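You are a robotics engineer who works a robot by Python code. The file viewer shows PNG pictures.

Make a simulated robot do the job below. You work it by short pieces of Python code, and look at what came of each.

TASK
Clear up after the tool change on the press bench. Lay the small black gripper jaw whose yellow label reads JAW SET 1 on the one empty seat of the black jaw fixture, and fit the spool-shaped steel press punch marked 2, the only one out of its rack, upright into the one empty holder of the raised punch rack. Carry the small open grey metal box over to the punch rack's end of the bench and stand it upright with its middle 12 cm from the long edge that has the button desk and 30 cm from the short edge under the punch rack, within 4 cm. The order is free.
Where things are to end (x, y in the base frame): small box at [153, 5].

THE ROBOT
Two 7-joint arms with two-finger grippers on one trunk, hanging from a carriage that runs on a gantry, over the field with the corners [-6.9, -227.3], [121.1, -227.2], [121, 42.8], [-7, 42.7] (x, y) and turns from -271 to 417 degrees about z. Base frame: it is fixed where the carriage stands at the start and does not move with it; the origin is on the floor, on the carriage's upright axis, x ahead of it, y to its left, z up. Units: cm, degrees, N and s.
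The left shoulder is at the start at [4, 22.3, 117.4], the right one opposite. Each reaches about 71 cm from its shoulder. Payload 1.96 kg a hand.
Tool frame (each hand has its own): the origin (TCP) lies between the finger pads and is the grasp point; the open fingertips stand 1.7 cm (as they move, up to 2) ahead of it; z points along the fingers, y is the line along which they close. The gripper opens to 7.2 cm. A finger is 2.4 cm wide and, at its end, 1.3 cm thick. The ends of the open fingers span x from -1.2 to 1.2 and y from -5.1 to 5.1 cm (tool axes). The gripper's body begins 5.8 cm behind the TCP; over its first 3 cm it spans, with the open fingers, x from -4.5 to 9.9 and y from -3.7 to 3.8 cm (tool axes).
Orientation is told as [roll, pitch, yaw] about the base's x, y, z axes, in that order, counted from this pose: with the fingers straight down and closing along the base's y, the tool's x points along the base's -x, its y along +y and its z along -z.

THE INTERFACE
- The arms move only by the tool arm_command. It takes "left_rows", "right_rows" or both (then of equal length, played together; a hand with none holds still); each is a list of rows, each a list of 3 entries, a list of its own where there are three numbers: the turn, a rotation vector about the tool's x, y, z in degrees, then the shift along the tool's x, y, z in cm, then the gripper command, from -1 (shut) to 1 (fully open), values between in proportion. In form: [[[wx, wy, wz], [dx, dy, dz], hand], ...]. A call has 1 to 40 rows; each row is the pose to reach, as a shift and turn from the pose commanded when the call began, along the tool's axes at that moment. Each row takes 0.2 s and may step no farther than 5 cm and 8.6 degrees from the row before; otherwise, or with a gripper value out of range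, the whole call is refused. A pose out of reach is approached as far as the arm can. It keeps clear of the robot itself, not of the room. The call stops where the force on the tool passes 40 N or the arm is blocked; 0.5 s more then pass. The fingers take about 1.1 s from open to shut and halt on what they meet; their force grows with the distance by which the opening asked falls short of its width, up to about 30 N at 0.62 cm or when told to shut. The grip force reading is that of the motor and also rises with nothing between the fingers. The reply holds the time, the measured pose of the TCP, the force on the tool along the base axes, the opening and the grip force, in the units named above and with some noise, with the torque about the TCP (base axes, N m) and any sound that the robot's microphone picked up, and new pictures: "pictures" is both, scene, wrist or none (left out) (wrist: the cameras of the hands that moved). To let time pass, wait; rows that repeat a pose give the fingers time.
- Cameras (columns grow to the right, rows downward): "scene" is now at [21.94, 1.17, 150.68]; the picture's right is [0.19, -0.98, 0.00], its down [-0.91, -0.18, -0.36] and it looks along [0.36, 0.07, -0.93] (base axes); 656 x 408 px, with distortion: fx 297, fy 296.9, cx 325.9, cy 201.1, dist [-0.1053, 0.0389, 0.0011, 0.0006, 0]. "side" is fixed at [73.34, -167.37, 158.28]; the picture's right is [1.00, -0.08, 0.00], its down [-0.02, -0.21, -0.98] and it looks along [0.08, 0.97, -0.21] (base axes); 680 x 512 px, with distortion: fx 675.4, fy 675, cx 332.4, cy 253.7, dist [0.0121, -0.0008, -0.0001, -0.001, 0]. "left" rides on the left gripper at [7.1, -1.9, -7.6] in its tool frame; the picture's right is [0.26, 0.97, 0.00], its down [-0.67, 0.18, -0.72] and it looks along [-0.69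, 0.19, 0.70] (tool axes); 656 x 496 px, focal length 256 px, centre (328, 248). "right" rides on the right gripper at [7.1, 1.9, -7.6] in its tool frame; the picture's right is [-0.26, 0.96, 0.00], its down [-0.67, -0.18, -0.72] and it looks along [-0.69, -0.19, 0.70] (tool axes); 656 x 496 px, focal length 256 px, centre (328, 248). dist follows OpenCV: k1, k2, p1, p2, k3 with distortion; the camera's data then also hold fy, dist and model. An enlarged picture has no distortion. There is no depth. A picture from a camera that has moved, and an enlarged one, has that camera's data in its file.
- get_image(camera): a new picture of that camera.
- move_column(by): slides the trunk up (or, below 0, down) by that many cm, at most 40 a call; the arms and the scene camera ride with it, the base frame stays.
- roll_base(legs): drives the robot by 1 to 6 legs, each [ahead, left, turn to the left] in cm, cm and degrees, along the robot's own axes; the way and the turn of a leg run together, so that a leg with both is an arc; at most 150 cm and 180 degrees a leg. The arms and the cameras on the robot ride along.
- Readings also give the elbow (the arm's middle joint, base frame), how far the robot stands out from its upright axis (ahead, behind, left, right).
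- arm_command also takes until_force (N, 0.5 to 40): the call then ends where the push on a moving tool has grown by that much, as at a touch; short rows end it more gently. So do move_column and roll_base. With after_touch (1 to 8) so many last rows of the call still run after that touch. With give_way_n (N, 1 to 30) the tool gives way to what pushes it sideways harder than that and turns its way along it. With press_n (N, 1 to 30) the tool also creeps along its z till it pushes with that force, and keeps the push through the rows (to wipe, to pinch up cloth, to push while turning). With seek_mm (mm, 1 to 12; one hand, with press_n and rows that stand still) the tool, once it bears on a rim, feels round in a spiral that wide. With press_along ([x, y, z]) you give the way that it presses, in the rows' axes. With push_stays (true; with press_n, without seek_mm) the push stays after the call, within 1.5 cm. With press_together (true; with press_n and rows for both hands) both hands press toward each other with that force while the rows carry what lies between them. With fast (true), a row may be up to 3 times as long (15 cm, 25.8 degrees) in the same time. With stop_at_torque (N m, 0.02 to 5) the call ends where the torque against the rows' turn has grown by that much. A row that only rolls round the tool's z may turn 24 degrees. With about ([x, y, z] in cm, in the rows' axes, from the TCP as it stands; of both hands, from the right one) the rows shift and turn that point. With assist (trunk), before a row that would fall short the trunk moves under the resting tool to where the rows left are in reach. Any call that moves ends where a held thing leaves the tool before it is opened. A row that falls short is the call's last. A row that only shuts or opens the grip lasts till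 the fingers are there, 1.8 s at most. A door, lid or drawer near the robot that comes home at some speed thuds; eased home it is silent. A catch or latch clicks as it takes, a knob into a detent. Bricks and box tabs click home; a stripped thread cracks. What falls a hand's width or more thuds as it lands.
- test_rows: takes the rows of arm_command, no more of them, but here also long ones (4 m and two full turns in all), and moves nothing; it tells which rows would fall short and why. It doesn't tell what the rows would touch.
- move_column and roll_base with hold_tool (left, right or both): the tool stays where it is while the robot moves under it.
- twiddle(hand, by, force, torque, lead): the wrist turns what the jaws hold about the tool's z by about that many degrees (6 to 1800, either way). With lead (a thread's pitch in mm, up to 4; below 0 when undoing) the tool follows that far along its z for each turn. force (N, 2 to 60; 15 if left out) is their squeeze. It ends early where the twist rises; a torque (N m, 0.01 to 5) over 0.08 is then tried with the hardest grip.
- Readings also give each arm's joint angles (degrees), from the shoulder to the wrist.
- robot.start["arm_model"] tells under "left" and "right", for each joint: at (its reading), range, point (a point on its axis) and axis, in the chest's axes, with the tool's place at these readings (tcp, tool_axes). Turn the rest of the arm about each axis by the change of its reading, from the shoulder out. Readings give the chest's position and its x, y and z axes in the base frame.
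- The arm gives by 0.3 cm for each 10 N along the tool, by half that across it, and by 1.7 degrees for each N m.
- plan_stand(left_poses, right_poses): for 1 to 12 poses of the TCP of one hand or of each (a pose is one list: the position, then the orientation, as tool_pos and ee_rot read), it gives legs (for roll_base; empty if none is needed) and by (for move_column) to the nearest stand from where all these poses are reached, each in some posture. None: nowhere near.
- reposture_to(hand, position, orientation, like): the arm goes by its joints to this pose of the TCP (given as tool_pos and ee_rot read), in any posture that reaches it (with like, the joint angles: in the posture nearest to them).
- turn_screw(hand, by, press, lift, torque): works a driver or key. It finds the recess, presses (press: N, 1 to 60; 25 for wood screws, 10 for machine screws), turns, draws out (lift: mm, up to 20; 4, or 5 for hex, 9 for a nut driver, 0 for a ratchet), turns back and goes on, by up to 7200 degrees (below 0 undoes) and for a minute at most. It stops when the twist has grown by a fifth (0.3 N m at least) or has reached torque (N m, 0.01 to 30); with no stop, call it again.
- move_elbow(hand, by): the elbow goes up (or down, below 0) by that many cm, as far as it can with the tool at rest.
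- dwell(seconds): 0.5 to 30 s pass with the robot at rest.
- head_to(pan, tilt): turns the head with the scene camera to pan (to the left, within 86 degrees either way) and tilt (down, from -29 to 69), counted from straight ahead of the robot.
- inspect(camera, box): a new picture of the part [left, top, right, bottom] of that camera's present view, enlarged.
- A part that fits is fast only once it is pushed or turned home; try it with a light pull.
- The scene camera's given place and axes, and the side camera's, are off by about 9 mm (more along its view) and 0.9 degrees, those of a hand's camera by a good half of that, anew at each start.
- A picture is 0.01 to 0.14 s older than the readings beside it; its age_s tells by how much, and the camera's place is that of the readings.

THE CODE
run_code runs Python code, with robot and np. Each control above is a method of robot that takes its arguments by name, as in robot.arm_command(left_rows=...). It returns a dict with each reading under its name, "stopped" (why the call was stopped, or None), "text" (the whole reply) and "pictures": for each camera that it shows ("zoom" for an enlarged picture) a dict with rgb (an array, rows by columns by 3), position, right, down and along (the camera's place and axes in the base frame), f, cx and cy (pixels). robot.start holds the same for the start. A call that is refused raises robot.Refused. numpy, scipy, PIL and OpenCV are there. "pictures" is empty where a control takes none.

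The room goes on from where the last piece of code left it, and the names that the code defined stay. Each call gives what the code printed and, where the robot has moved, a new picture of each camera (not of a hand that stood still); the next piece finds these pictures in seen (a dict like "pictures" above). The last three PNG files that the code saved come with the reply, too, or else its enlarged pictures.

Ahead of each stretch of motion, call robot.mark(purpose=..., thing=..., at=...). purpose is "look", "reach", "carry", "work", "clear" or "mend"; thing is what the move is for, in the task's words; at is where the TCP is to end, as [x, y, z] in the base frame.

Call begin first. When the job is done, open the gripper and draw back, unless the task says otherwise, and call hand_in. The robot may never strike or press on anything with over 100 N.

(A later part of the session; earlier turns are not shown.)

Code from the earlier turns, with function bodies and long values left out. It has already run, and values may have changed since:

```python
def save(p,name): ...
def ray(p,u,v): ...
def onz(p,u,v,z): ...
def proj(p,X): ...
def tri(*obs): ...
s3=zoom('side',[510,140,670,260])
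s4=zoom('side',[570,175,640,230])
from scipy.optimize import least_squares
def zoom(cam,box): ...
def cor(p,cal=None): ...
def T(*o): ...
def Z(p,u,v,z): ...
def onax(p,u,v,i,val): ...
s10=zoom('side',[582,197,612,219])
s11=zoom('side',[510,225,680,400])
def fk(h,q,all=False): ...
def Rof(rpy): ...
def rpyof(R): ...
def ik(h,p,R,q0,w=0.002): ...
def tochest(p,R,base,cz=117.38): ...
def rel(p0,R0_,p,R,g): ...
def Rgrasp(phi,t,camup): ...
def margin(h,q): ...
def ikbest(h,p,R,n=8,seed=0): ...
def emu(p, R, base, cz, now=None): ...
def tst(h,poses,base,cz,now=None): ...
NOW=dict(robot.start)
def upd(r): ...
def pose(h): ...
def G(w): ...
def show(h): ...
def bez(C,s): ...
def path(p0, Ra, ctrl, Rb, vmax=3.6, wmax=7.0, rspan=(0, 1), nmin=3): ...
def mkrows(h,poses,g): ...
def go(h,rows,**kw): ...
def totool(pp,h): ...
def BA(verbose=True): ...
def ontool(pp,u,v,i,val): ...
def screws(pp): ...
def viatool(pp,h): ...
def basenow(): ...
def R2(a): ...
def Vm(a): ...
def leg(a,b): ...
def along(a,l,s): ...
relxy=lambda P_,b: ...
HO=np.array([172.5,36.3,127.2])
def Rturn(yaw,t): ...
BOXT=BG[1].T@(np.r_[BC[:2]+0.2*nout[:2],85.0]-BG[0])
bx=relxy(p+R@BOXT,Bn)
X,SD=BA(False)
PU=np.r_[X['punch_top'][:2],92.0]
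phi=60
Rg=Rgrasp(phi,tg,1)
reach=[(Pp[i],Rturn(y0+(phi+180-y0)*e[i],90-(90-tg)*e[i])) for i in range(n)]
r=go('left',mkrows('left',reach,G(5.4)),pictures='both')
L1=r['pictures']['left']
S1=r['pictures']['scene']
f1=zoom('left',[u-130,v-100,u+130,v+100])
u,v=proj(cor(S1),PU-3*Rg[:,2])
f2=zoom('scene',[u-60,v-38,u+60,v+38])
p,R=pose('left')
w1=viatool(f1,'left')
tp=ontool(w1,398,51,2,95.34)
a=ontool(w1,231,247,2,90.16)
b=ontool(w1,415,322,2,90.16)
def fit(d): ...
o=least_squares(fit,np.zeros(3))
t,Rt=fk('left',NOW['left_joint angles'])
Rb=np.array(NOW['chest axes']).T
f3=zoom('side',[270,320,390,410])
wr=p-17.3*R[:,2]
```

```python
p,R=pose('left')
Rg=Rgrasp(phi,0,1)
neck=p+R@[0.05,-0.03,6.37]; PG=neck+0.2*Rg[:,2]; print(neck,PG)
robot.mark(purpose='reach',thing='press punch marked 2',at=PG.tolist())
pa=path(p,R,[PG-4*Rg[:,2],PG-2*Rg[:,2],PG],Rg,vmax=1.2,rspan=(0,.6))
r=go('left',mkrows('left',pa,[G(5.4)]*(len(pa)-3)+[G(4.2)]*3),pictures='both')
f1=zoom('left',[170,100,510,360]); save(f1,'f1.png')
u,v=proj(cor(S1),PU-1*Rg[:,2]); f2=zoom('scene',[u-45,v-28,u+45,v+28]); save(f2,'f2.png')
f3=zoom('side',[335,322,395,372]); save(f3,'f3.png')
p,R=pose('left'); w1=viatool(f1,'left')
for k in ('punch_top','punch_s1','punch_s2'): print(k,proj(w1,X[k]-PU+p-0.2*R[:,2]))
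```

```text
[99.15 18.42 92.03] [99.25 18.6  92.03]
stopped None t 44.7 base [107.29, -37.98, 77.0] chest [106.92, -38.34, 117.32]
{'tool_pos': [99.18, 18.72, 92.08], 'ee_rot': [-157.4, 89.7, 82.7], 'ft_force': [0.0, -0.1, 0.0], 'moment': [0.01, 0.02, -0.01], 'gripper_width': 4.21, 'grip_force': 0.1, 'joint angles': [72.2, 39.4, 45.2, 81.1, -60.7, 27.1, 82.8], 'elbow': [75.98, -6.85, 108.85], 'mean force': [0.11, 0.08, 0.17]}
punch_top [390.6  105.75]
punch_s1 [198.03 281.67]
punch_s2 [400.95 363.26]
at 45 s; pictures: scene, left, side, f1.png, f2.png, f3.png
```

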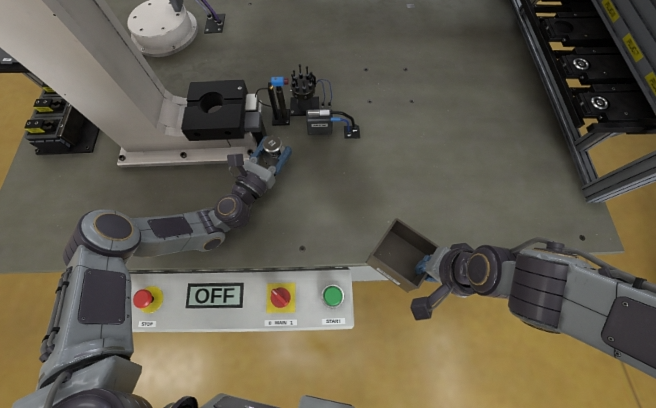

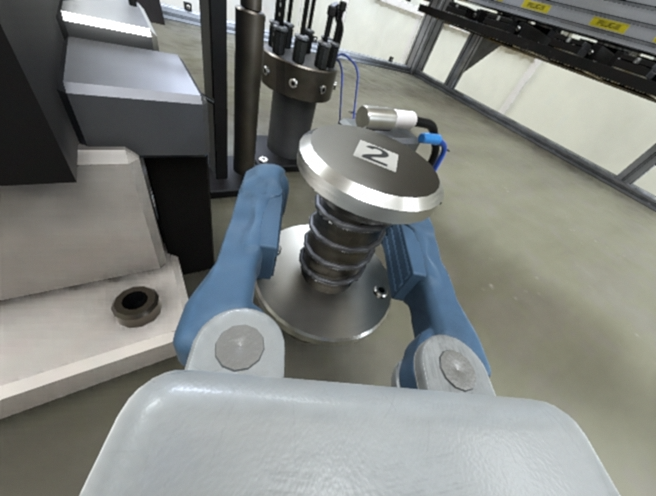

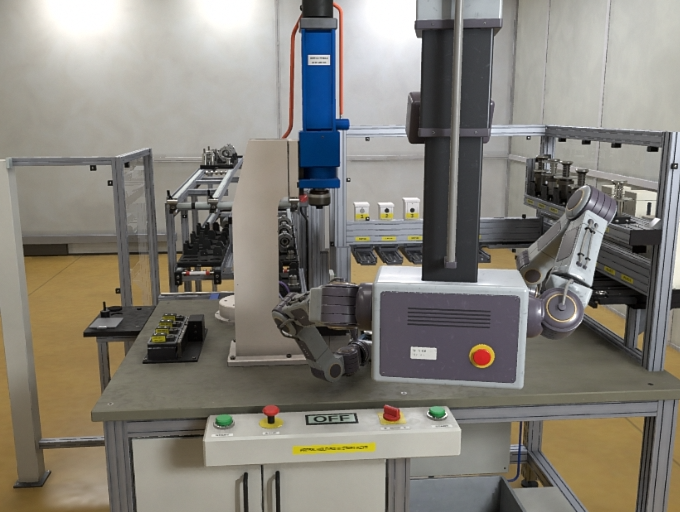

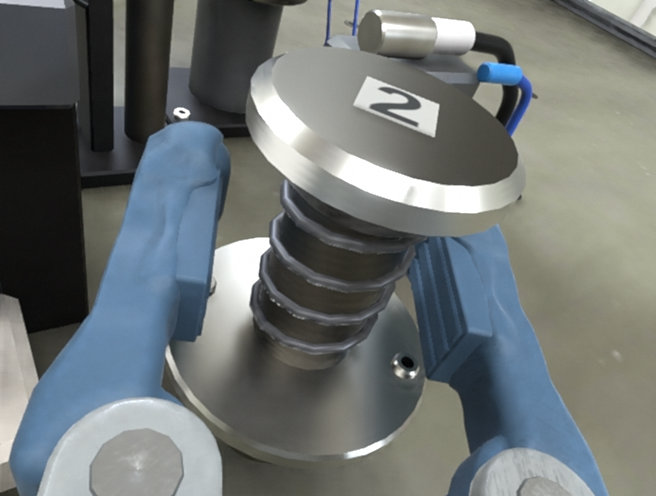

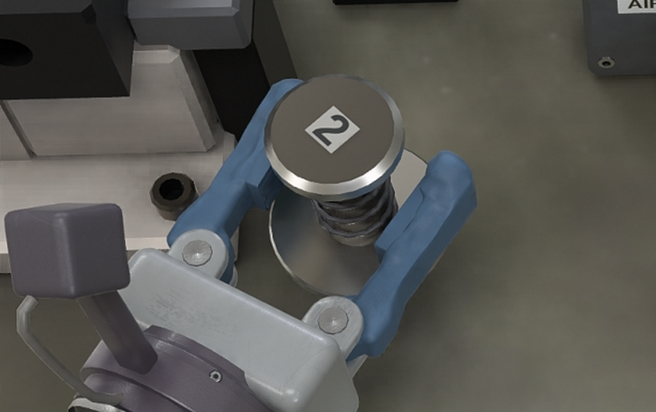

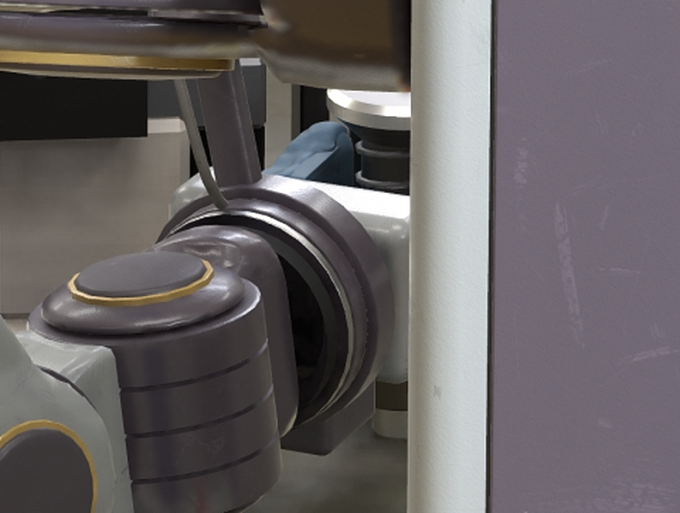

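```python
robot.mark(purpose='reach',thing='press punch marked 2',at=PG.tolist())
rows=[[[0,0,0],[0,0.06,0],G(w)] for w in (3.7,3.3,2.9,2.55,2.2)]+[[[0,0,0],[0,0.06,0],-1.0]]
r=go('left',rows,pictures='both')
f4=zoom('left',[170,100,510,360]); save(f4,'f4.png'); tf4=totool(f4,'left')
u,v=proj(cor(S1),PU-1*Rg[:,2]); f5=zoom('scene',[u-45,v-28,u+45,v+28]); save(f5,'f5.png')
f6=zoom('side',[335,322,395,372]); save(f6,'f6.png')
p,R=pose('left'); PGR=(p.copy(),R.copy()); print(R)
```

```text
stopped None t 46.6 base [107.29, -37.98, 77.0] chest [106.91, -38.34, 117.32]
{'tool_pos': [99.17, 18.57, 92.1], 'ee_rot': [-158.5, 89.7, 81.6], 'ft_force': [-0.2, -0.1, 1.0], 'moment': [-0.01, 0.03, -0.05], 'gripper_width': 1.98, 'grip_force': 29.6, 'joint angles': [72.1, 39.3, 45.2, 81.1, -60.8, 27.2, 82.6], 'elbow': [75.98, -6.85, 108.85], 'mean force': [-0.11, 0.17, 0.09]}
[[-0.    0.87  0.5 ]
 [-0.01 -0.5   0.87]
 [ 1.   -0.    0.  ]]
at 47 s; pictures: scene, left, side, f4.png, f5.png, f6.png
```

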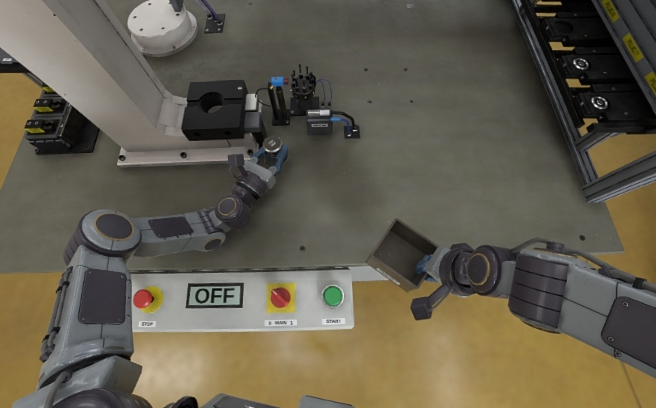

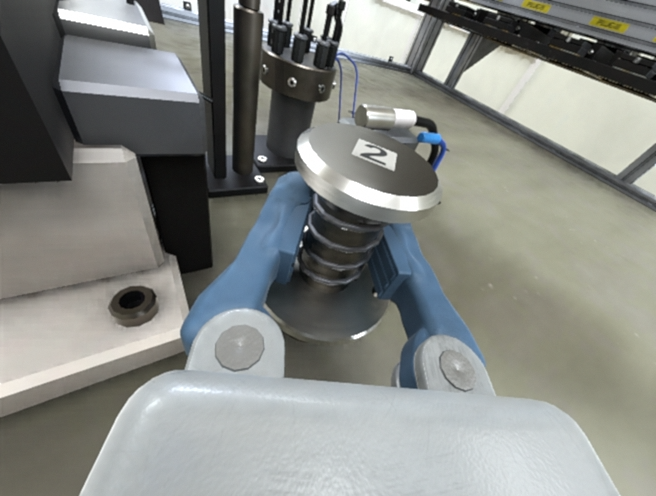

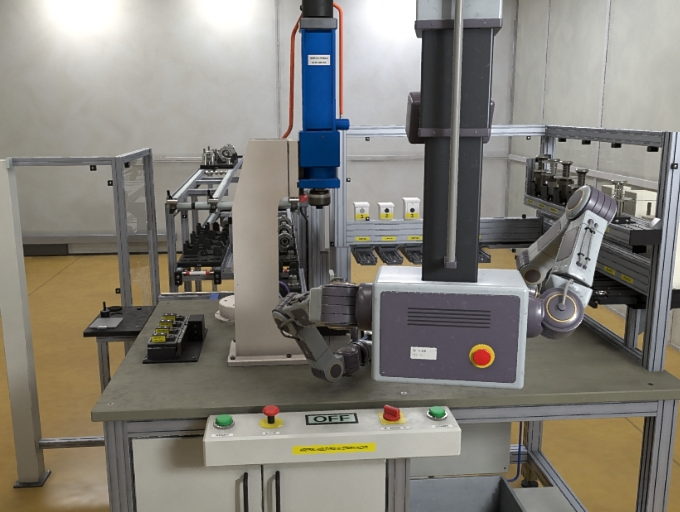

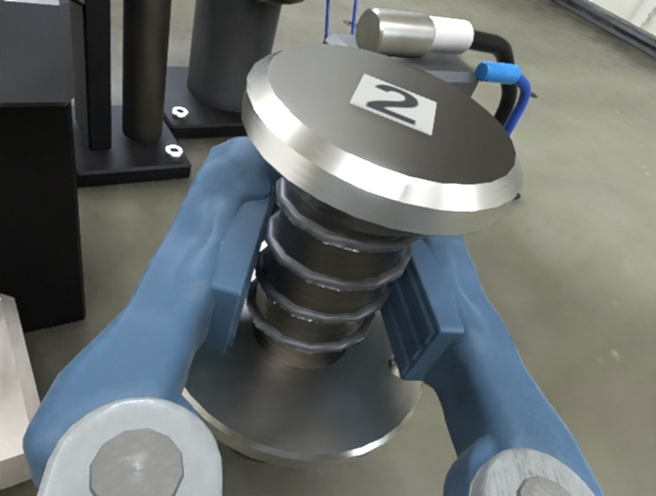

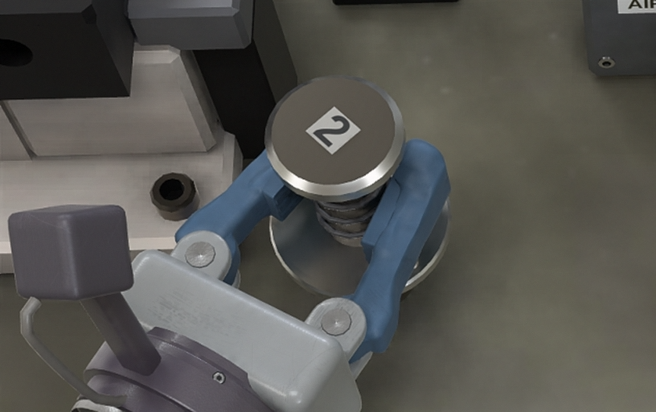

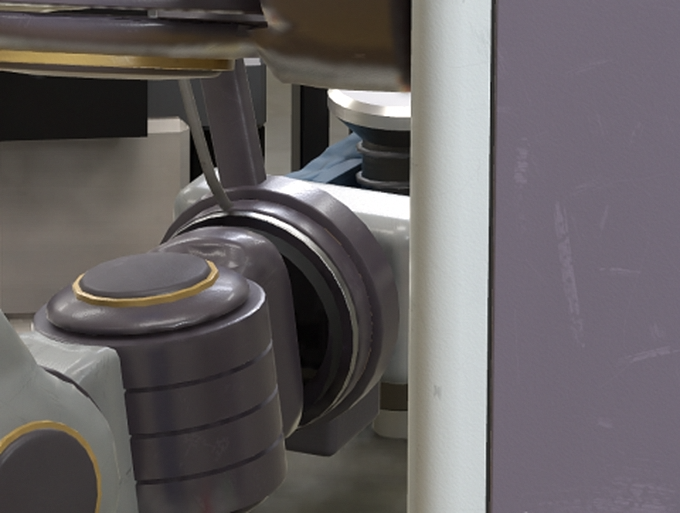

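```python
Ds=np.array([120.3,-7.5,28.]); Cn=basenow()
Rp=Rgrasp(10,0,1); carry=np.array([159.5,33.0,138.5])
pc,Rc=emu(carry,Rp,Ds,117.32,NOW); print(pc,np.degrees(np.arctan2(Rc[1,2],Rc[0,2])))
p,R=pose('left')
lift=path(p,R,[p+[0,0,10],pc-[0,0,20],pc],Rc,vmax=3.2,rspan=(.1,1))
seq2=[(HO+[0,0,11],Rp),(HO+[0,0,5.8],Rp),(HO+[1,2,5.8],Rp),(HO+[-8,-1,6],Rp)]
print(len(lift),robot.test_rows(left_rows=mkrows('left',lift+[emu(a,b,Ds,117.32,NOW) for a,b in seq2],-1))['text'])
RBd=Rof([13.8,0.3,0]); PBd=np.array([153,5,85.])-RBd@BOXT; print(PBd)
seq3=[(PBd+[0,0,3],RBd),(PBd,RBd),(PBd+[0,0,6],RBd),(PBd+[3,-16,8],Rof([5,0,10]))]
print(robot.test_rows(right_rows=mkrows('right',[emu(a,b,Ds,117.32,NOW) for a,b in seq3],-1))['text'])
l2=leg(Cn,Ds); print(l2)
for s_ in np.linspace(0,1,6):
    b=along(Cn,l2,s_); print(b,'punch',b[:2]+R2(b[2])@relxy(pc,Cn),'box',b[:2]+R2(b[2])@bx,'r elbow',b[:2]+R2(b[2])@relxy(NOW['right_elbow'],Cn))
```

```text
[102.    17.81 138.5 ] 59.06722613859828
20 every row is in reach
[152.88  -0.1   90.35]
every row is in reach
[33.64175402628325, 8.385984855484626, -49.067226138598286]
[106.91 -38.34  77.07] punch [102.    17.81] box [124.37  -7.63] r elbow [141.38 -26.64]
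[107.37 -31.43  67.25] punch [112.1   24.73] box [129.82  -4.15] r elbow [143.33 -25.78]
[109.01 -24.7   57.44] punch [123.24  29.84] box [135.77  -1.64] r elbow [145.41 -25.26]
[111.77 -18.35  47.63] punch [135.09  32.96] box [142.07  -0.19] r elbow [147.54 -25.1 ]
[115.57 -12.56  37.81] punch [147.29  34.03] box [148.52   0.17] r elbow [149.66 -25.31]
[120.3  -7.5  28. ] punch [159.5  33. ] box [154.94  -0.57] r elbow [151.72 -25.88]
at 47 s; pictures: scene, side
```

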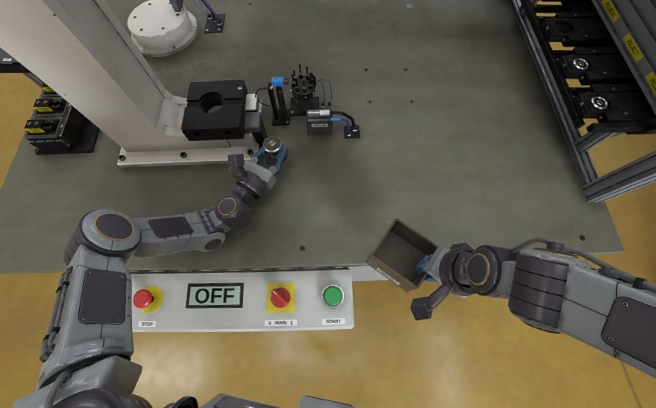

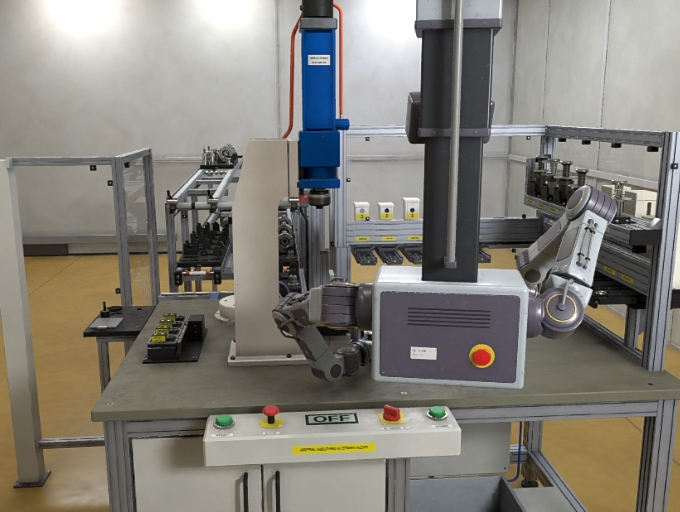

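```python
robot.mark(purpose='carry',thing='press punch marked 2',at=[172.7,36.3,133.2])
r=go('left',mkrows('left',lift,-1),pictures='both')
f7=zoom('left',[170,100,510,360]); save(f7,'f7.png')
```

```text
stopped None t 51.1 base [107.29, -37.98, 77.0] chest [106.91, -38.38, 117.32]
{'tool_pos': [102.12, 18.0, 138.52], 'ee_rot': [-130.6, 89.9, 108.4], 'ft_force': [0.0, 1.1, -4.8], 'moment': [0.03, -0.01, -0.03], 'gripper_width': 1.98, 'grip_force': 29.4, 'joint angles': [142.2, 45.7, 69.8, 95.6, 30.2, 15.6, 126.9], 'elbow': [73.07, -12.96, 132.43], 'mean force': [-0.11, 0.17, 0.09]}
at 51 s; pictures: scene, left, side, f7.png
```

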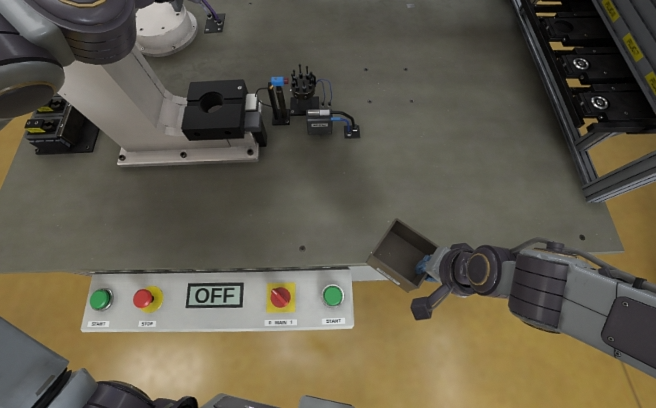

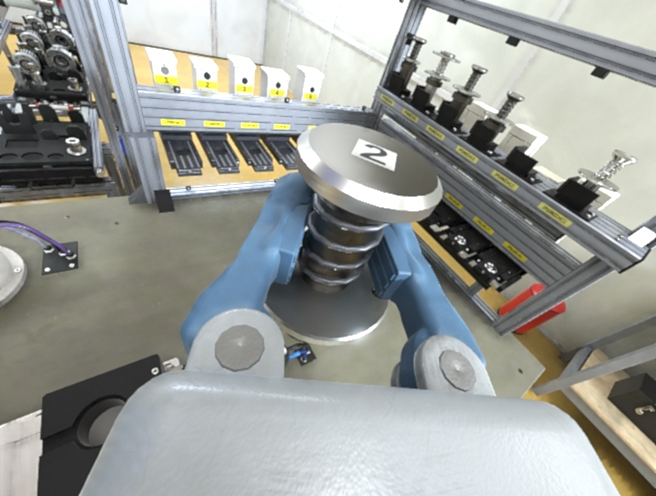

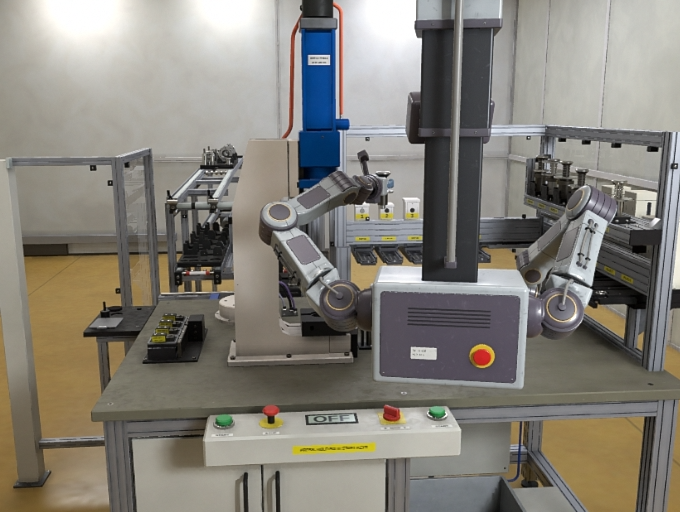

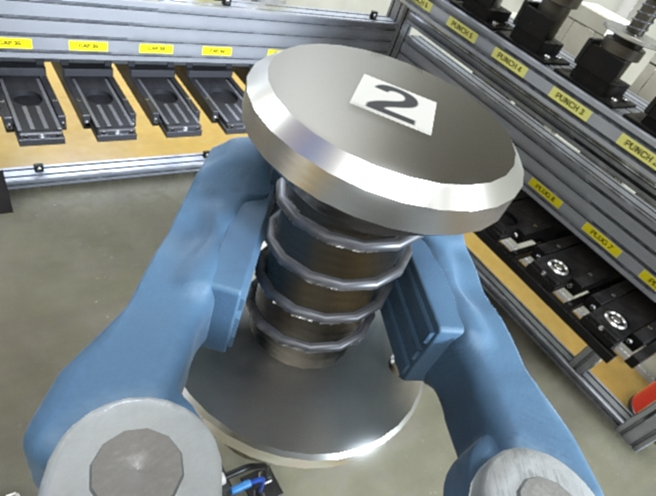

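```python
g1=zoom('left',[460,85,650,230]); save(g1,'g1.png')
g2=zoom('left',[490,135,555,185]); save(g2,'g2.png')
g3=zoom('side',[350,160,420,215]); save(g3,'g3.png')
print(proj(cor(g1),HO),proj(cor(g2),HO))
p,R=pose('left'); print(proj(cor(g3),p+R@[-7.1,0.02,-0.22]),proj(cor(g3),p+R@[3.27,0.02,-0.22]))
```

```text
[190.1  268.63] [250.61 282.94]
[320.41 445.65] [324.62  99.92]
at 51 s; pictures: g1.png, g2.png, g3.png
```

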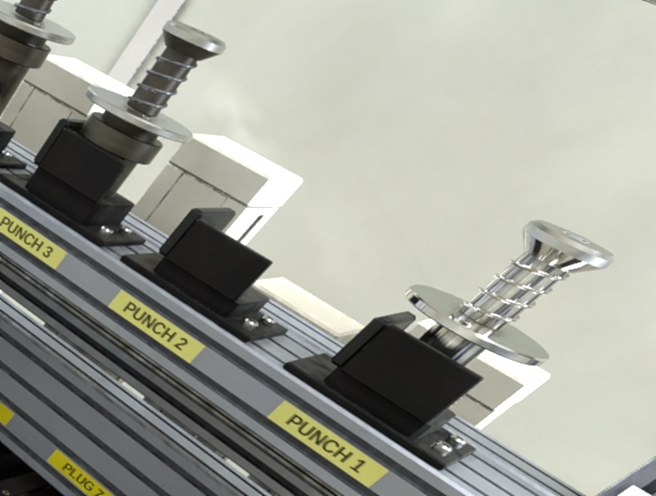

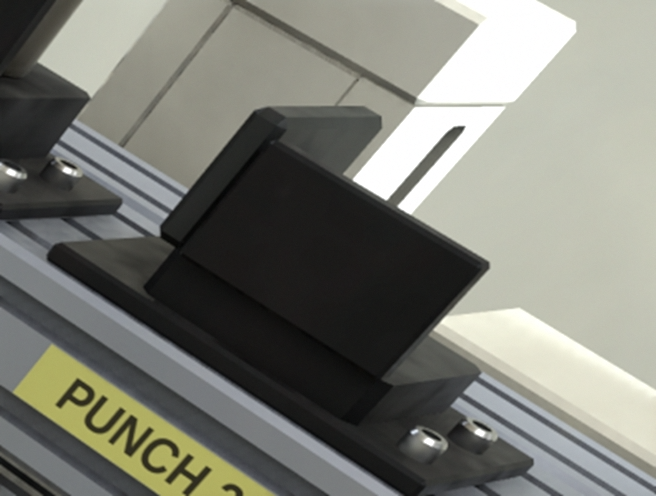

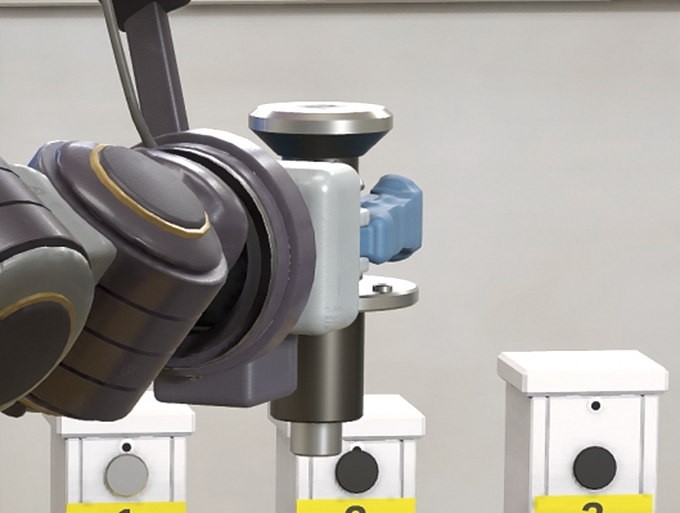

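```python
print('screw',T((g2,427,438),(s10,327,340)))
print('p1 top',T((g1,572,240),(s4,473,47)))
print('p3 top',T((g1,196,35),(s3,307,126)))
print('front wall near top',T((g2,486,265),(s10,250,151)))
print('front wall far top',T((g2,272,144),(s10,127,118)))
print('far wall back top',T((g2,376,108),(s10,403,91)))
print('plate far front',T((g2,55,246),(s10,57,299)))
print('label tl',T((g2,53,345),(s10,66,399)))
```

```text
screw (array([170.09,  30.13, 126.96]), [0.1, 0.1])
p1 top (array([171.99,  21.4 , 138.02]), [0.05, 0.05])
p3 top (array([171.98,  46.15, 138.96]), [0.0, 0.0])
front wall near top (array([168.86,  31.49, 130.6 ]), [0.13, 0.13])
front wall far top (array([168.78,  36.87, 130.53]), [0.09, 0.09])
far wall back top (array([174.88,  37.5 , 130.98]), [0.16, 0.16])
plate far front (array([168.75,  39.41, 126.42]), [0.08, 0.08])
label tl (array([168.34,  37.73, 124.65]), [0.13, 0.13])
at 51 s; pictures: none, as the robot has not moved
```

```python
HO=np.array([171.9,34.0,127.7]); Ds=np.array([120.3,-9.5,28.]); Cn=basenow()
t1=robot.test_rows(right_rows=mkrows('right',[emu(a,b,Ds+[0,-1.5,-1],117.32,NOW) for a,b in seq3],-1))['text']; print(t1)
assert t1.startswith('every')
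robot.mark(purpose='carry',thing='small open grey metal box',at=PBd.tolist())
r=upd(robot.roll_base(legs=[leg(Cn,Ds)])); show('right'); show('left'); print(basenow())
SD_=r['pictures']['scene']
```

```text
every row is in reach
stopped None t 54.0 base [120.57, -10.24, 27.2] chest [120.26, -10.03, 117.34]
{'tool_pos': [154.96, -8.48, 98.48], 'ee_rot': [13.8, 0.1, 1.8], 'ft_force': [-0.4, 0.1, -3.1], 'moment': [-0.16, -0.02, 0.0], 'gripper_width': 0.46, 'grip_force': 28.1, 'joint angles': [148.6, 21.3, 24.0, 133.6, 18.8, -13.2, 29.3], 'elbow': [151.59, -28.53, 137.11], 'mean force': [-0.24, -0.01, -3.45]}
stopped None t 54.0 base [120.57, -10.24, 27.2] chest [120.26, -10.03, 117.34]
{'tool_pos': [159.98, 30.35, 138.39], 'ee_rot': [-140.1, 89.9, 49.5], 'ft_force': [0.0, 0.4, -5.7], 'moment': [0.02, -0.04, 0.01], 'gripper_width': 1.98, 'grip_force': 30.3, 'joint angles': [142.2, 45.8, 69.7, 95.6, 30.1, 15.6, 126.9], 'elbow': [117.09, 32.29, 132.59], 'mean force': [-0.11, 0.17, 0.09]}
[120.26 -10.03  27.59]
at 54 s; pictures: scene, right, left, side
```

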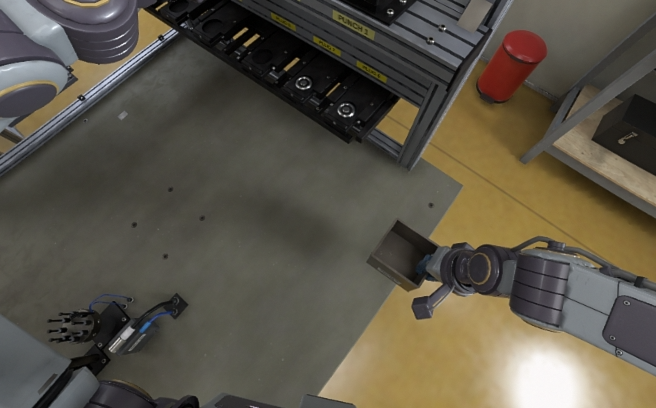

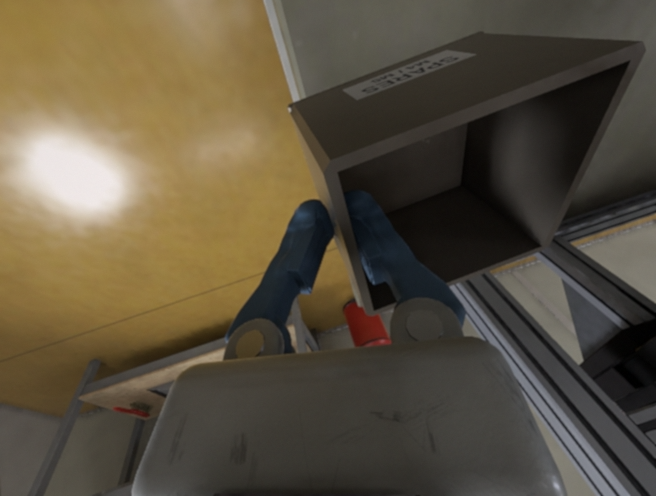

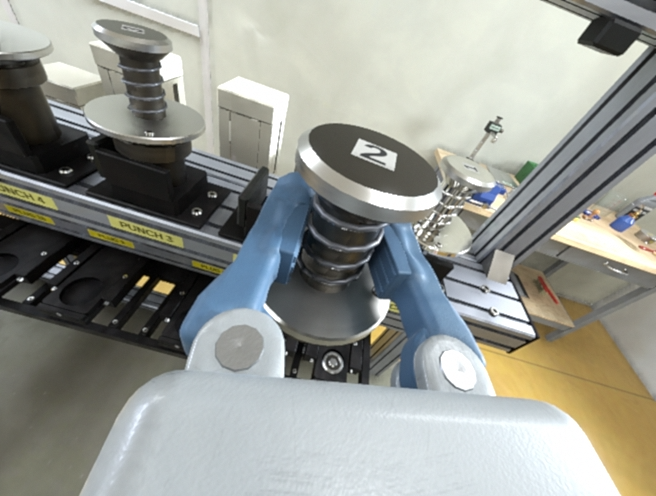

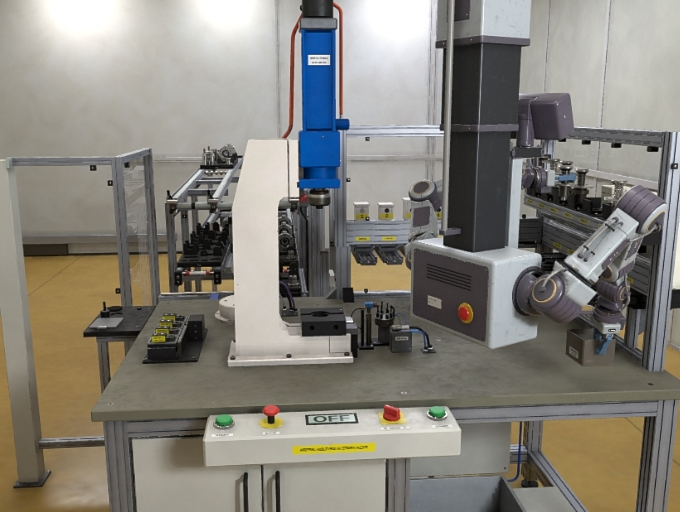

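```python
h1=zoom('scene',[395,140,495,235]); save(h1,'h1.png')
print('corner',Z(SD_,462.5,185.5,85),'long edge',Z(SD_,320,394,85),Z(SD_,385,300,85),'short edge',Z(SD_,422,158,85))
print('tray corner',T((SD_,350,141),(s11,425,235)))
print('screw',T((SD_,430.5,205),(s11,582,466)))
p,R=pose('right')
print(proj(cor(SD_),[153,5,85]))
put=path(p,R,[PBd+[0.5,-2,6.5],PBd+[0,0,4],PBd+[0,0,0.8]],RBd,vmax=2.0)
print(len(put),robot.test_rows(right_rows=mkrows('right',put+seq3[1:],-1))['text'])
```

```text
corner [182.58  -6.82  85.  ] long edge [125.14  -7.42  85.  ] [148.02  -6.97  85.  ] short edge [182.67   5.37  85.  ]
tray corner (array([166.11,  17.64, 101.25]), [0.16, 0.16])
screw (array([172.91,  -3.1 ,  84.87]), [0.08, 0.08])
[354.63 248.31]
9 every row is in reach
at 54 s; pictures: scene, side, h1.png
```

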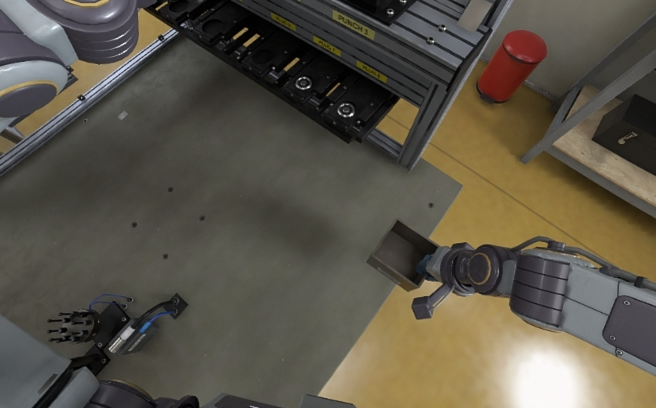

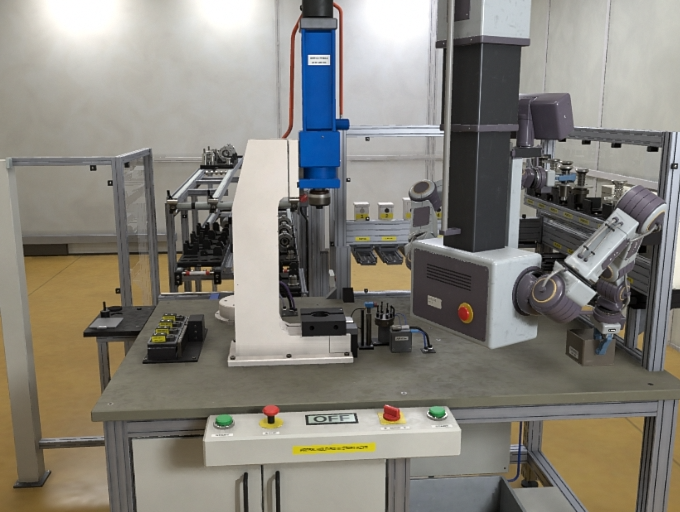

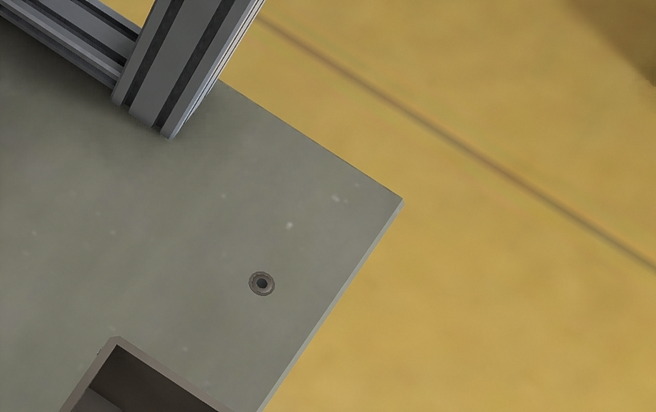

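```python
RBd=Rof([14.2,0.3,0]); PBd=np.array([152.8,4.95,85.])-Rof([13.8,0.3,0])@BOXT
robot.mark(purpose='carry',thing='small open grey metal box',at=PBd.tolist())
p,R=pose('right')
put=path(p,R,[PBd+[0.5,-2,6.5],PBd+[0,0,4],PBd+[0,0,0.8]],RBd,vmax=2.0)
r=go('right',mkrows('right',put,-1))
if r['stopped'] is None:
    p,R=pose('right')
    r=go('right',mkrows('right',[(p-[0,0,0.17*i],R) for i in range(1,10)],-1),until_force=5)
h2=zoom('side',[530,310,640,400]); save(h2,'h2.png')
```

```text
stopped None t 56.3 base [120.59, -10.22, 27.2] chest [120.27, -10.02, 117.34]
{'tool_pos': [152.77, -0.2, 91.03], 'ee_rot': [14.3, 0.3, 0.4], 'ft_force': [-0.6, 0.0, -2.8], 'moment': [-0.21, -0.01, 0.02], 'gripper_width': 0.46, 'grip_force': 28.1, 'joint angles': [128.0, 3.8, 32.7, 119.8, 16.9, -3.3, 41.2], 'elbow': [153.82, -17.79, 131.52], 'mean force': [-0.24, -0.01, -3.45]}
stopped stopped in row 7 (right hand): the force on the tool changed by as much as was asked; the commanded pose now lies on the row's line, as far along as the tool got t 58.2 base [120.59, -10.21, 27.2] chest [120.27, -10.02, 117.33]
{'tool_pos': [152.73, -0.18, 90.34], 'ee_rot': [14.3, 0.3, -0.1], 'ft_force': [0.0, -0.4, -2.3], 'moment': [-0.11, -0.04, 0.06], 'gripper_width': 0.46, 'grip_force': 28.6, 'joint angles': [126.7, 3.3, 32.3, 119.2, 16.8, -2.4, 41.4], 'elbow': [154.12, -17.68, 131.15], 'mean force': [-0.24, -0.01, -3.45]}
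at 58 s; pictures: scene, right, side, h2.png
```

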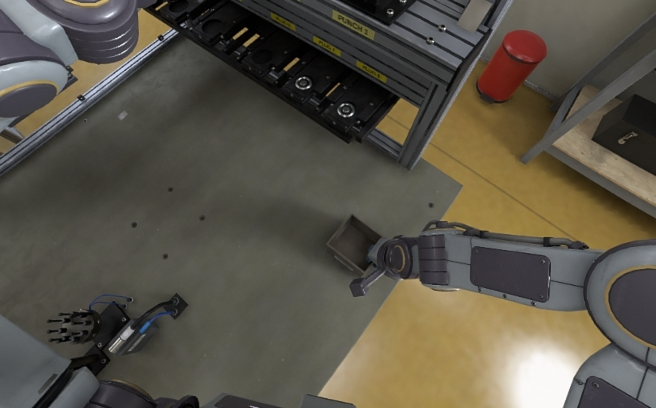

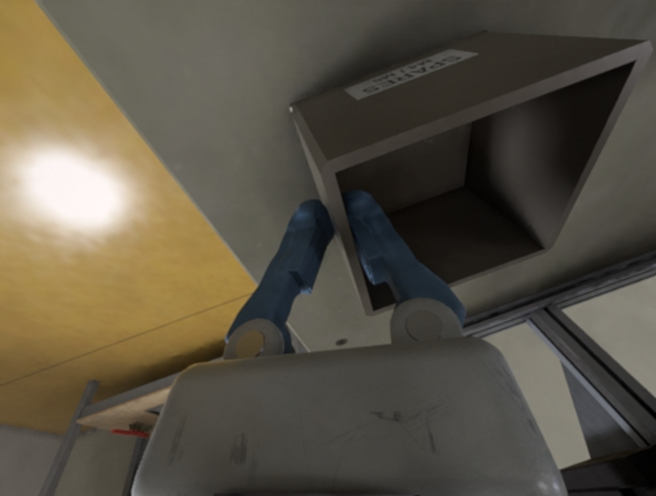

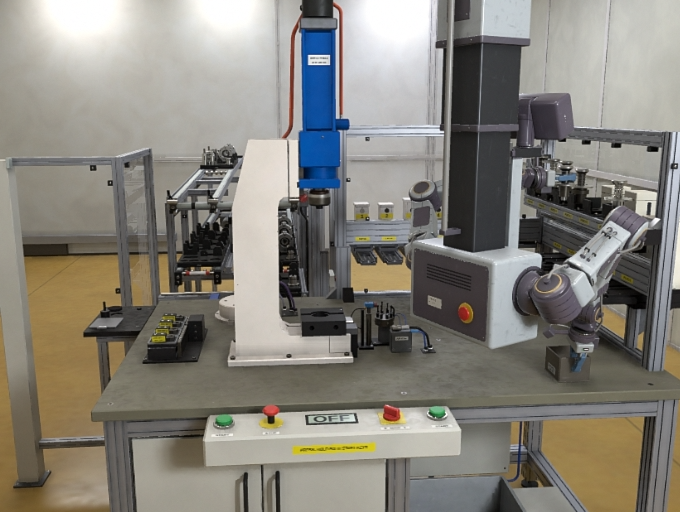

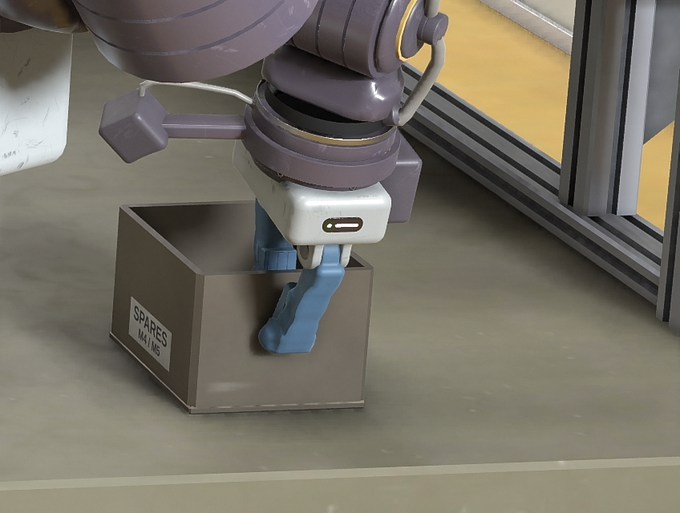

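```python
p,R=pose('right'); end=np.array([154.5,-14,99.])
robot.mark(purpose='clear',thing='small open grey metal box',at=end.tolist())
pa=[(p,R)]+path(p,R,[p+[0,0,6],p+[0,0,9],p+[0.5,-3,9],end],Rof([8,0,4]),vmax=2.4,rspan=(.35,1))
gs=[G(4.0) if x[2]<95.5 else 1.0 for x,_ in pa]
print(np.array([x for x,_ in pa])[:6])
r=go('right',mkrows('right',pa,gs),pictures='both')
h3=zoom('scene',[300,175,480,310]); save(h3,'h3.png')
h4=zoom('side',[545,160,640,232]); save(h4,'h4.png')
```

```text
[[152.73  -0.18  90.34]
 [152.73  -0.18  91.07]
 [152.73  -0.19  92.34]
 [152.74  -0.25  94.04]
 [152.79  -0.54  96.04]
 [152.95  -1.67  97.91]]
stopped None t 62.0 base [120.59, -10.22, 27.2] chest [120.28, -10.01, 117.34]
{'tool_pos': [154.53, -13.9, 98.98], 'ee_rot': [8.0, 0.0, 4.1], 'ft_force': [-0.5, -1.5, 0.7], 'moment': [0.0, -0.02, 0.01], 'gripper_width': 7.22, 'grip_force': 0.1, 'joint angles': [155.9, 24.3, 17.7, 139.6, 22.8, -16.3, 22.5], 'elbow': [149.15, -30.98, 138.32], 'mean force': [-0.24, -0.01, -3.45]}
at 62 s; pictures: scene, right, side, h3.png, h4.png
```

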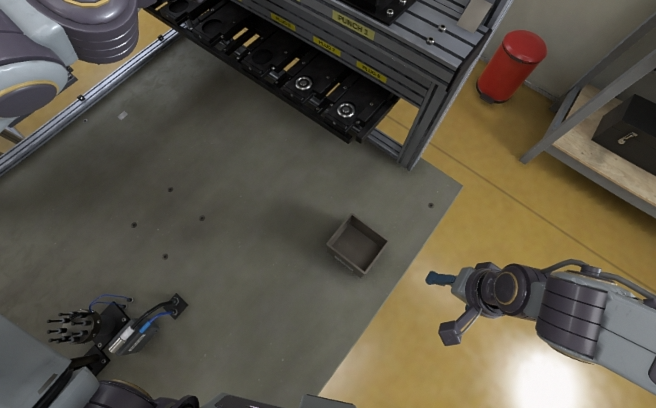

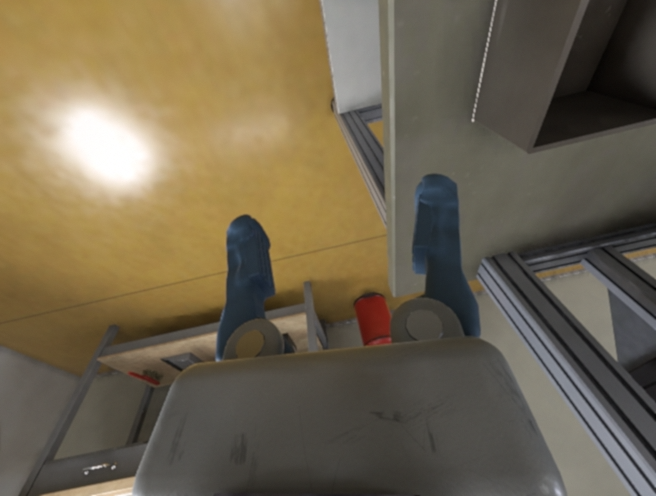

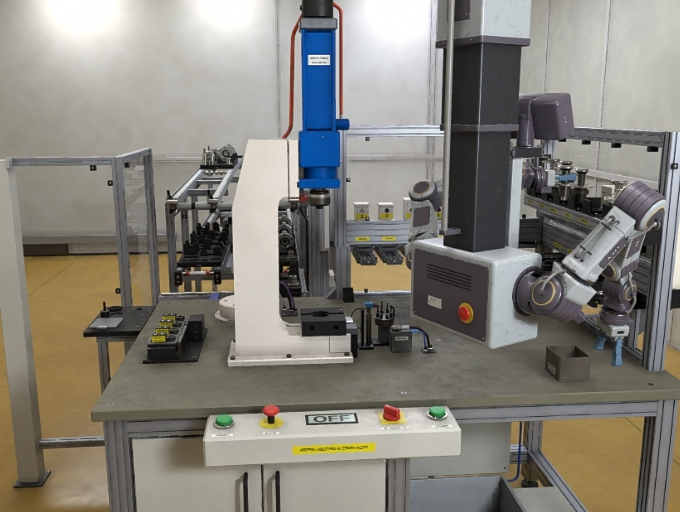

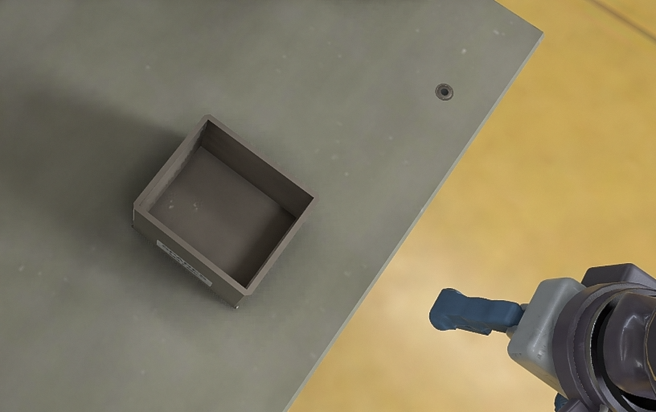

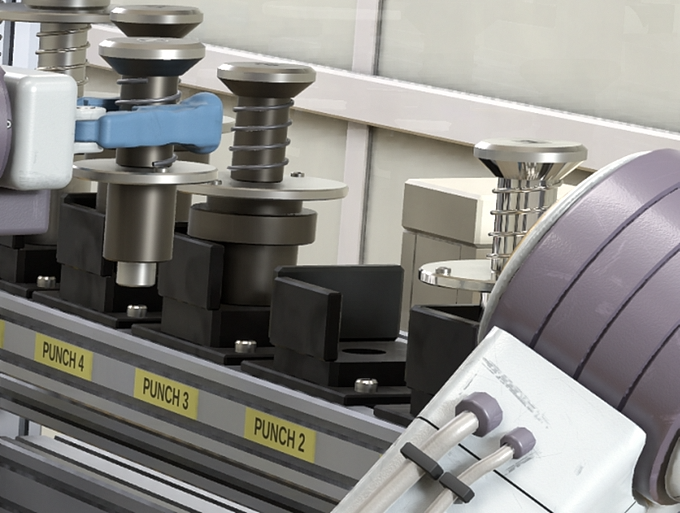

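```python
bc=np.mean([Z(h3,u,v,92.05) for u,v in [(208,114),(315,197),(247,297),(133,207)]],axis=0)
print('box middle',bc,'corner',Z(h3,543,33,84.9),'long edge',Z(h3,340,332,84.9))
robot.mark(purpose='look',thing='empty holder of the punch rack',at=NOW['left_tool_pos'])
r=upd(robot.head_to(pan=17,tilt=36)); SH=r['pictures']['scene']; print(SH['position'])
u,v=proj(cor(SH),HO); i1=zoom('scene',[u-48,v-32,u+48,v+32]); save(i1,'i1.png')
p,R=pose('left'); u,v=proj(cor(SH),p+[0,0,-2]); i2=zoom('scene',[u-90,v-60,u+90,v+60]); save(i2,'i2.png')
i3=zoom('side',[535,160,595,205]); save(i3,'i3.png')
print(proj(cor(i1),HO)); PL1=(p.copy(),R.copy())
for pp in (i2,i3): print(proj(cor(pp),p+R@[-7.1,0.02,-0.22]),proj(cor(pp),p+R@[3.27,0.02,-0.22]))
```

```text
box middle [152.78   4.82  92.05] corner [182.67  -6.97  84.9 ] long edge [152.    -7.16  84.9 ]
[141.42   4.21 155.27]
[327.83 206.58]
[337.98 318.54] [318.41  80.9 ]
[334.79 448.92] [360.75  61.4 ]
at 63 s; pictures: scene, side, i1.png, i2.png, i3.png
```

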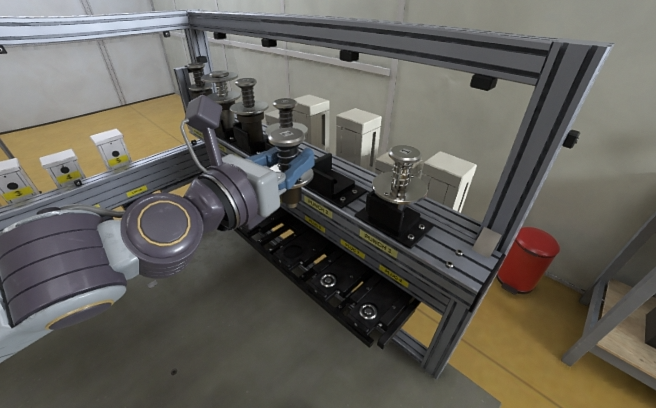

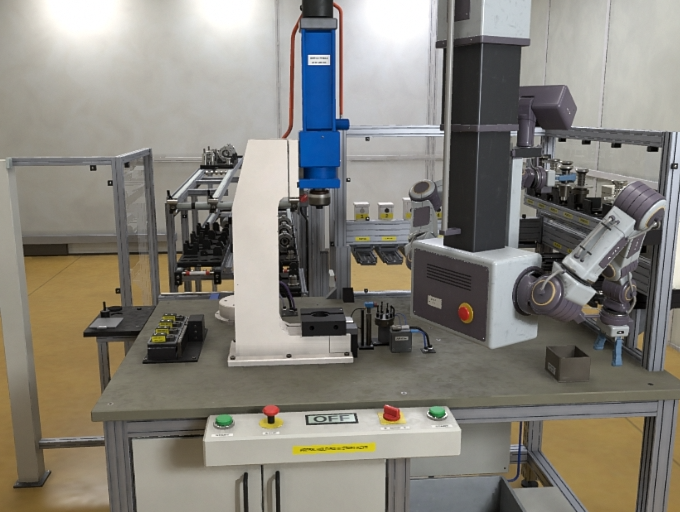

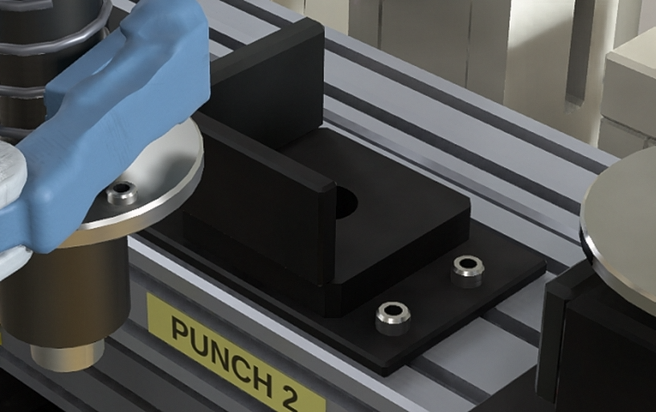

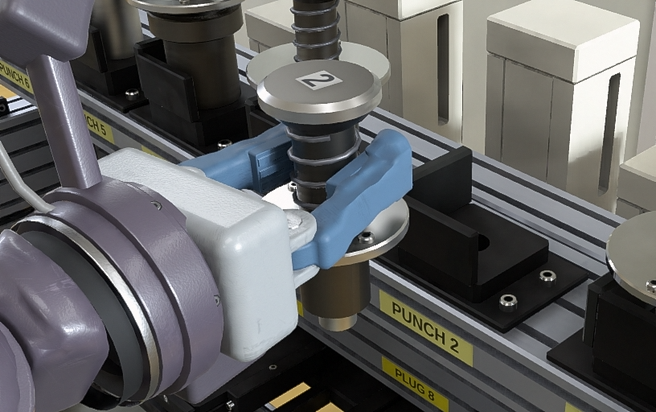

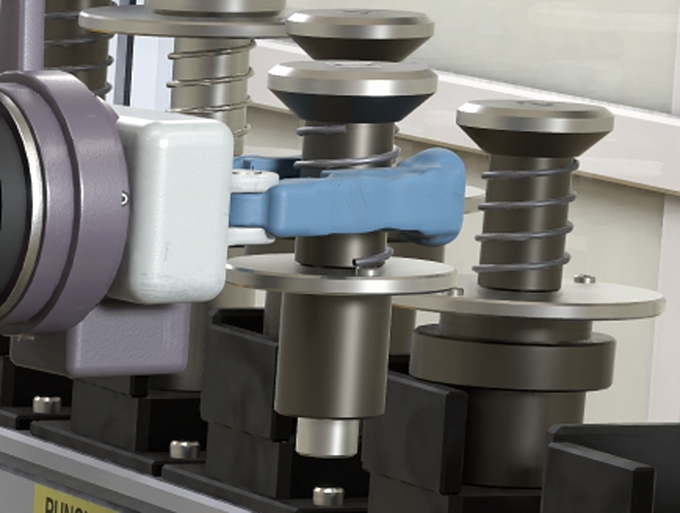

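```python
def bright(pp,g=0.5): return (255*(pp['rgb']/255.)**g).astype(np.uint8)
u,v=proj(cor(SH),HO); HB=[u-27,v-19,u+29,v+17]
i4=zoom('scene',HB); save(bright(i4),'i4.png')
SB=[578,188,614,216]; i5=zoom('side',SB); save(bright(i5),'i5.png')
i6=zoom('left',[70,80,300,255]); save(bright(i6,.7),'i6.png')
print(i4['f'],i5['f'])
```

```text
3386.4 10472.2
at 63 s; pictures: i4.png, i5.png, i6.png
```

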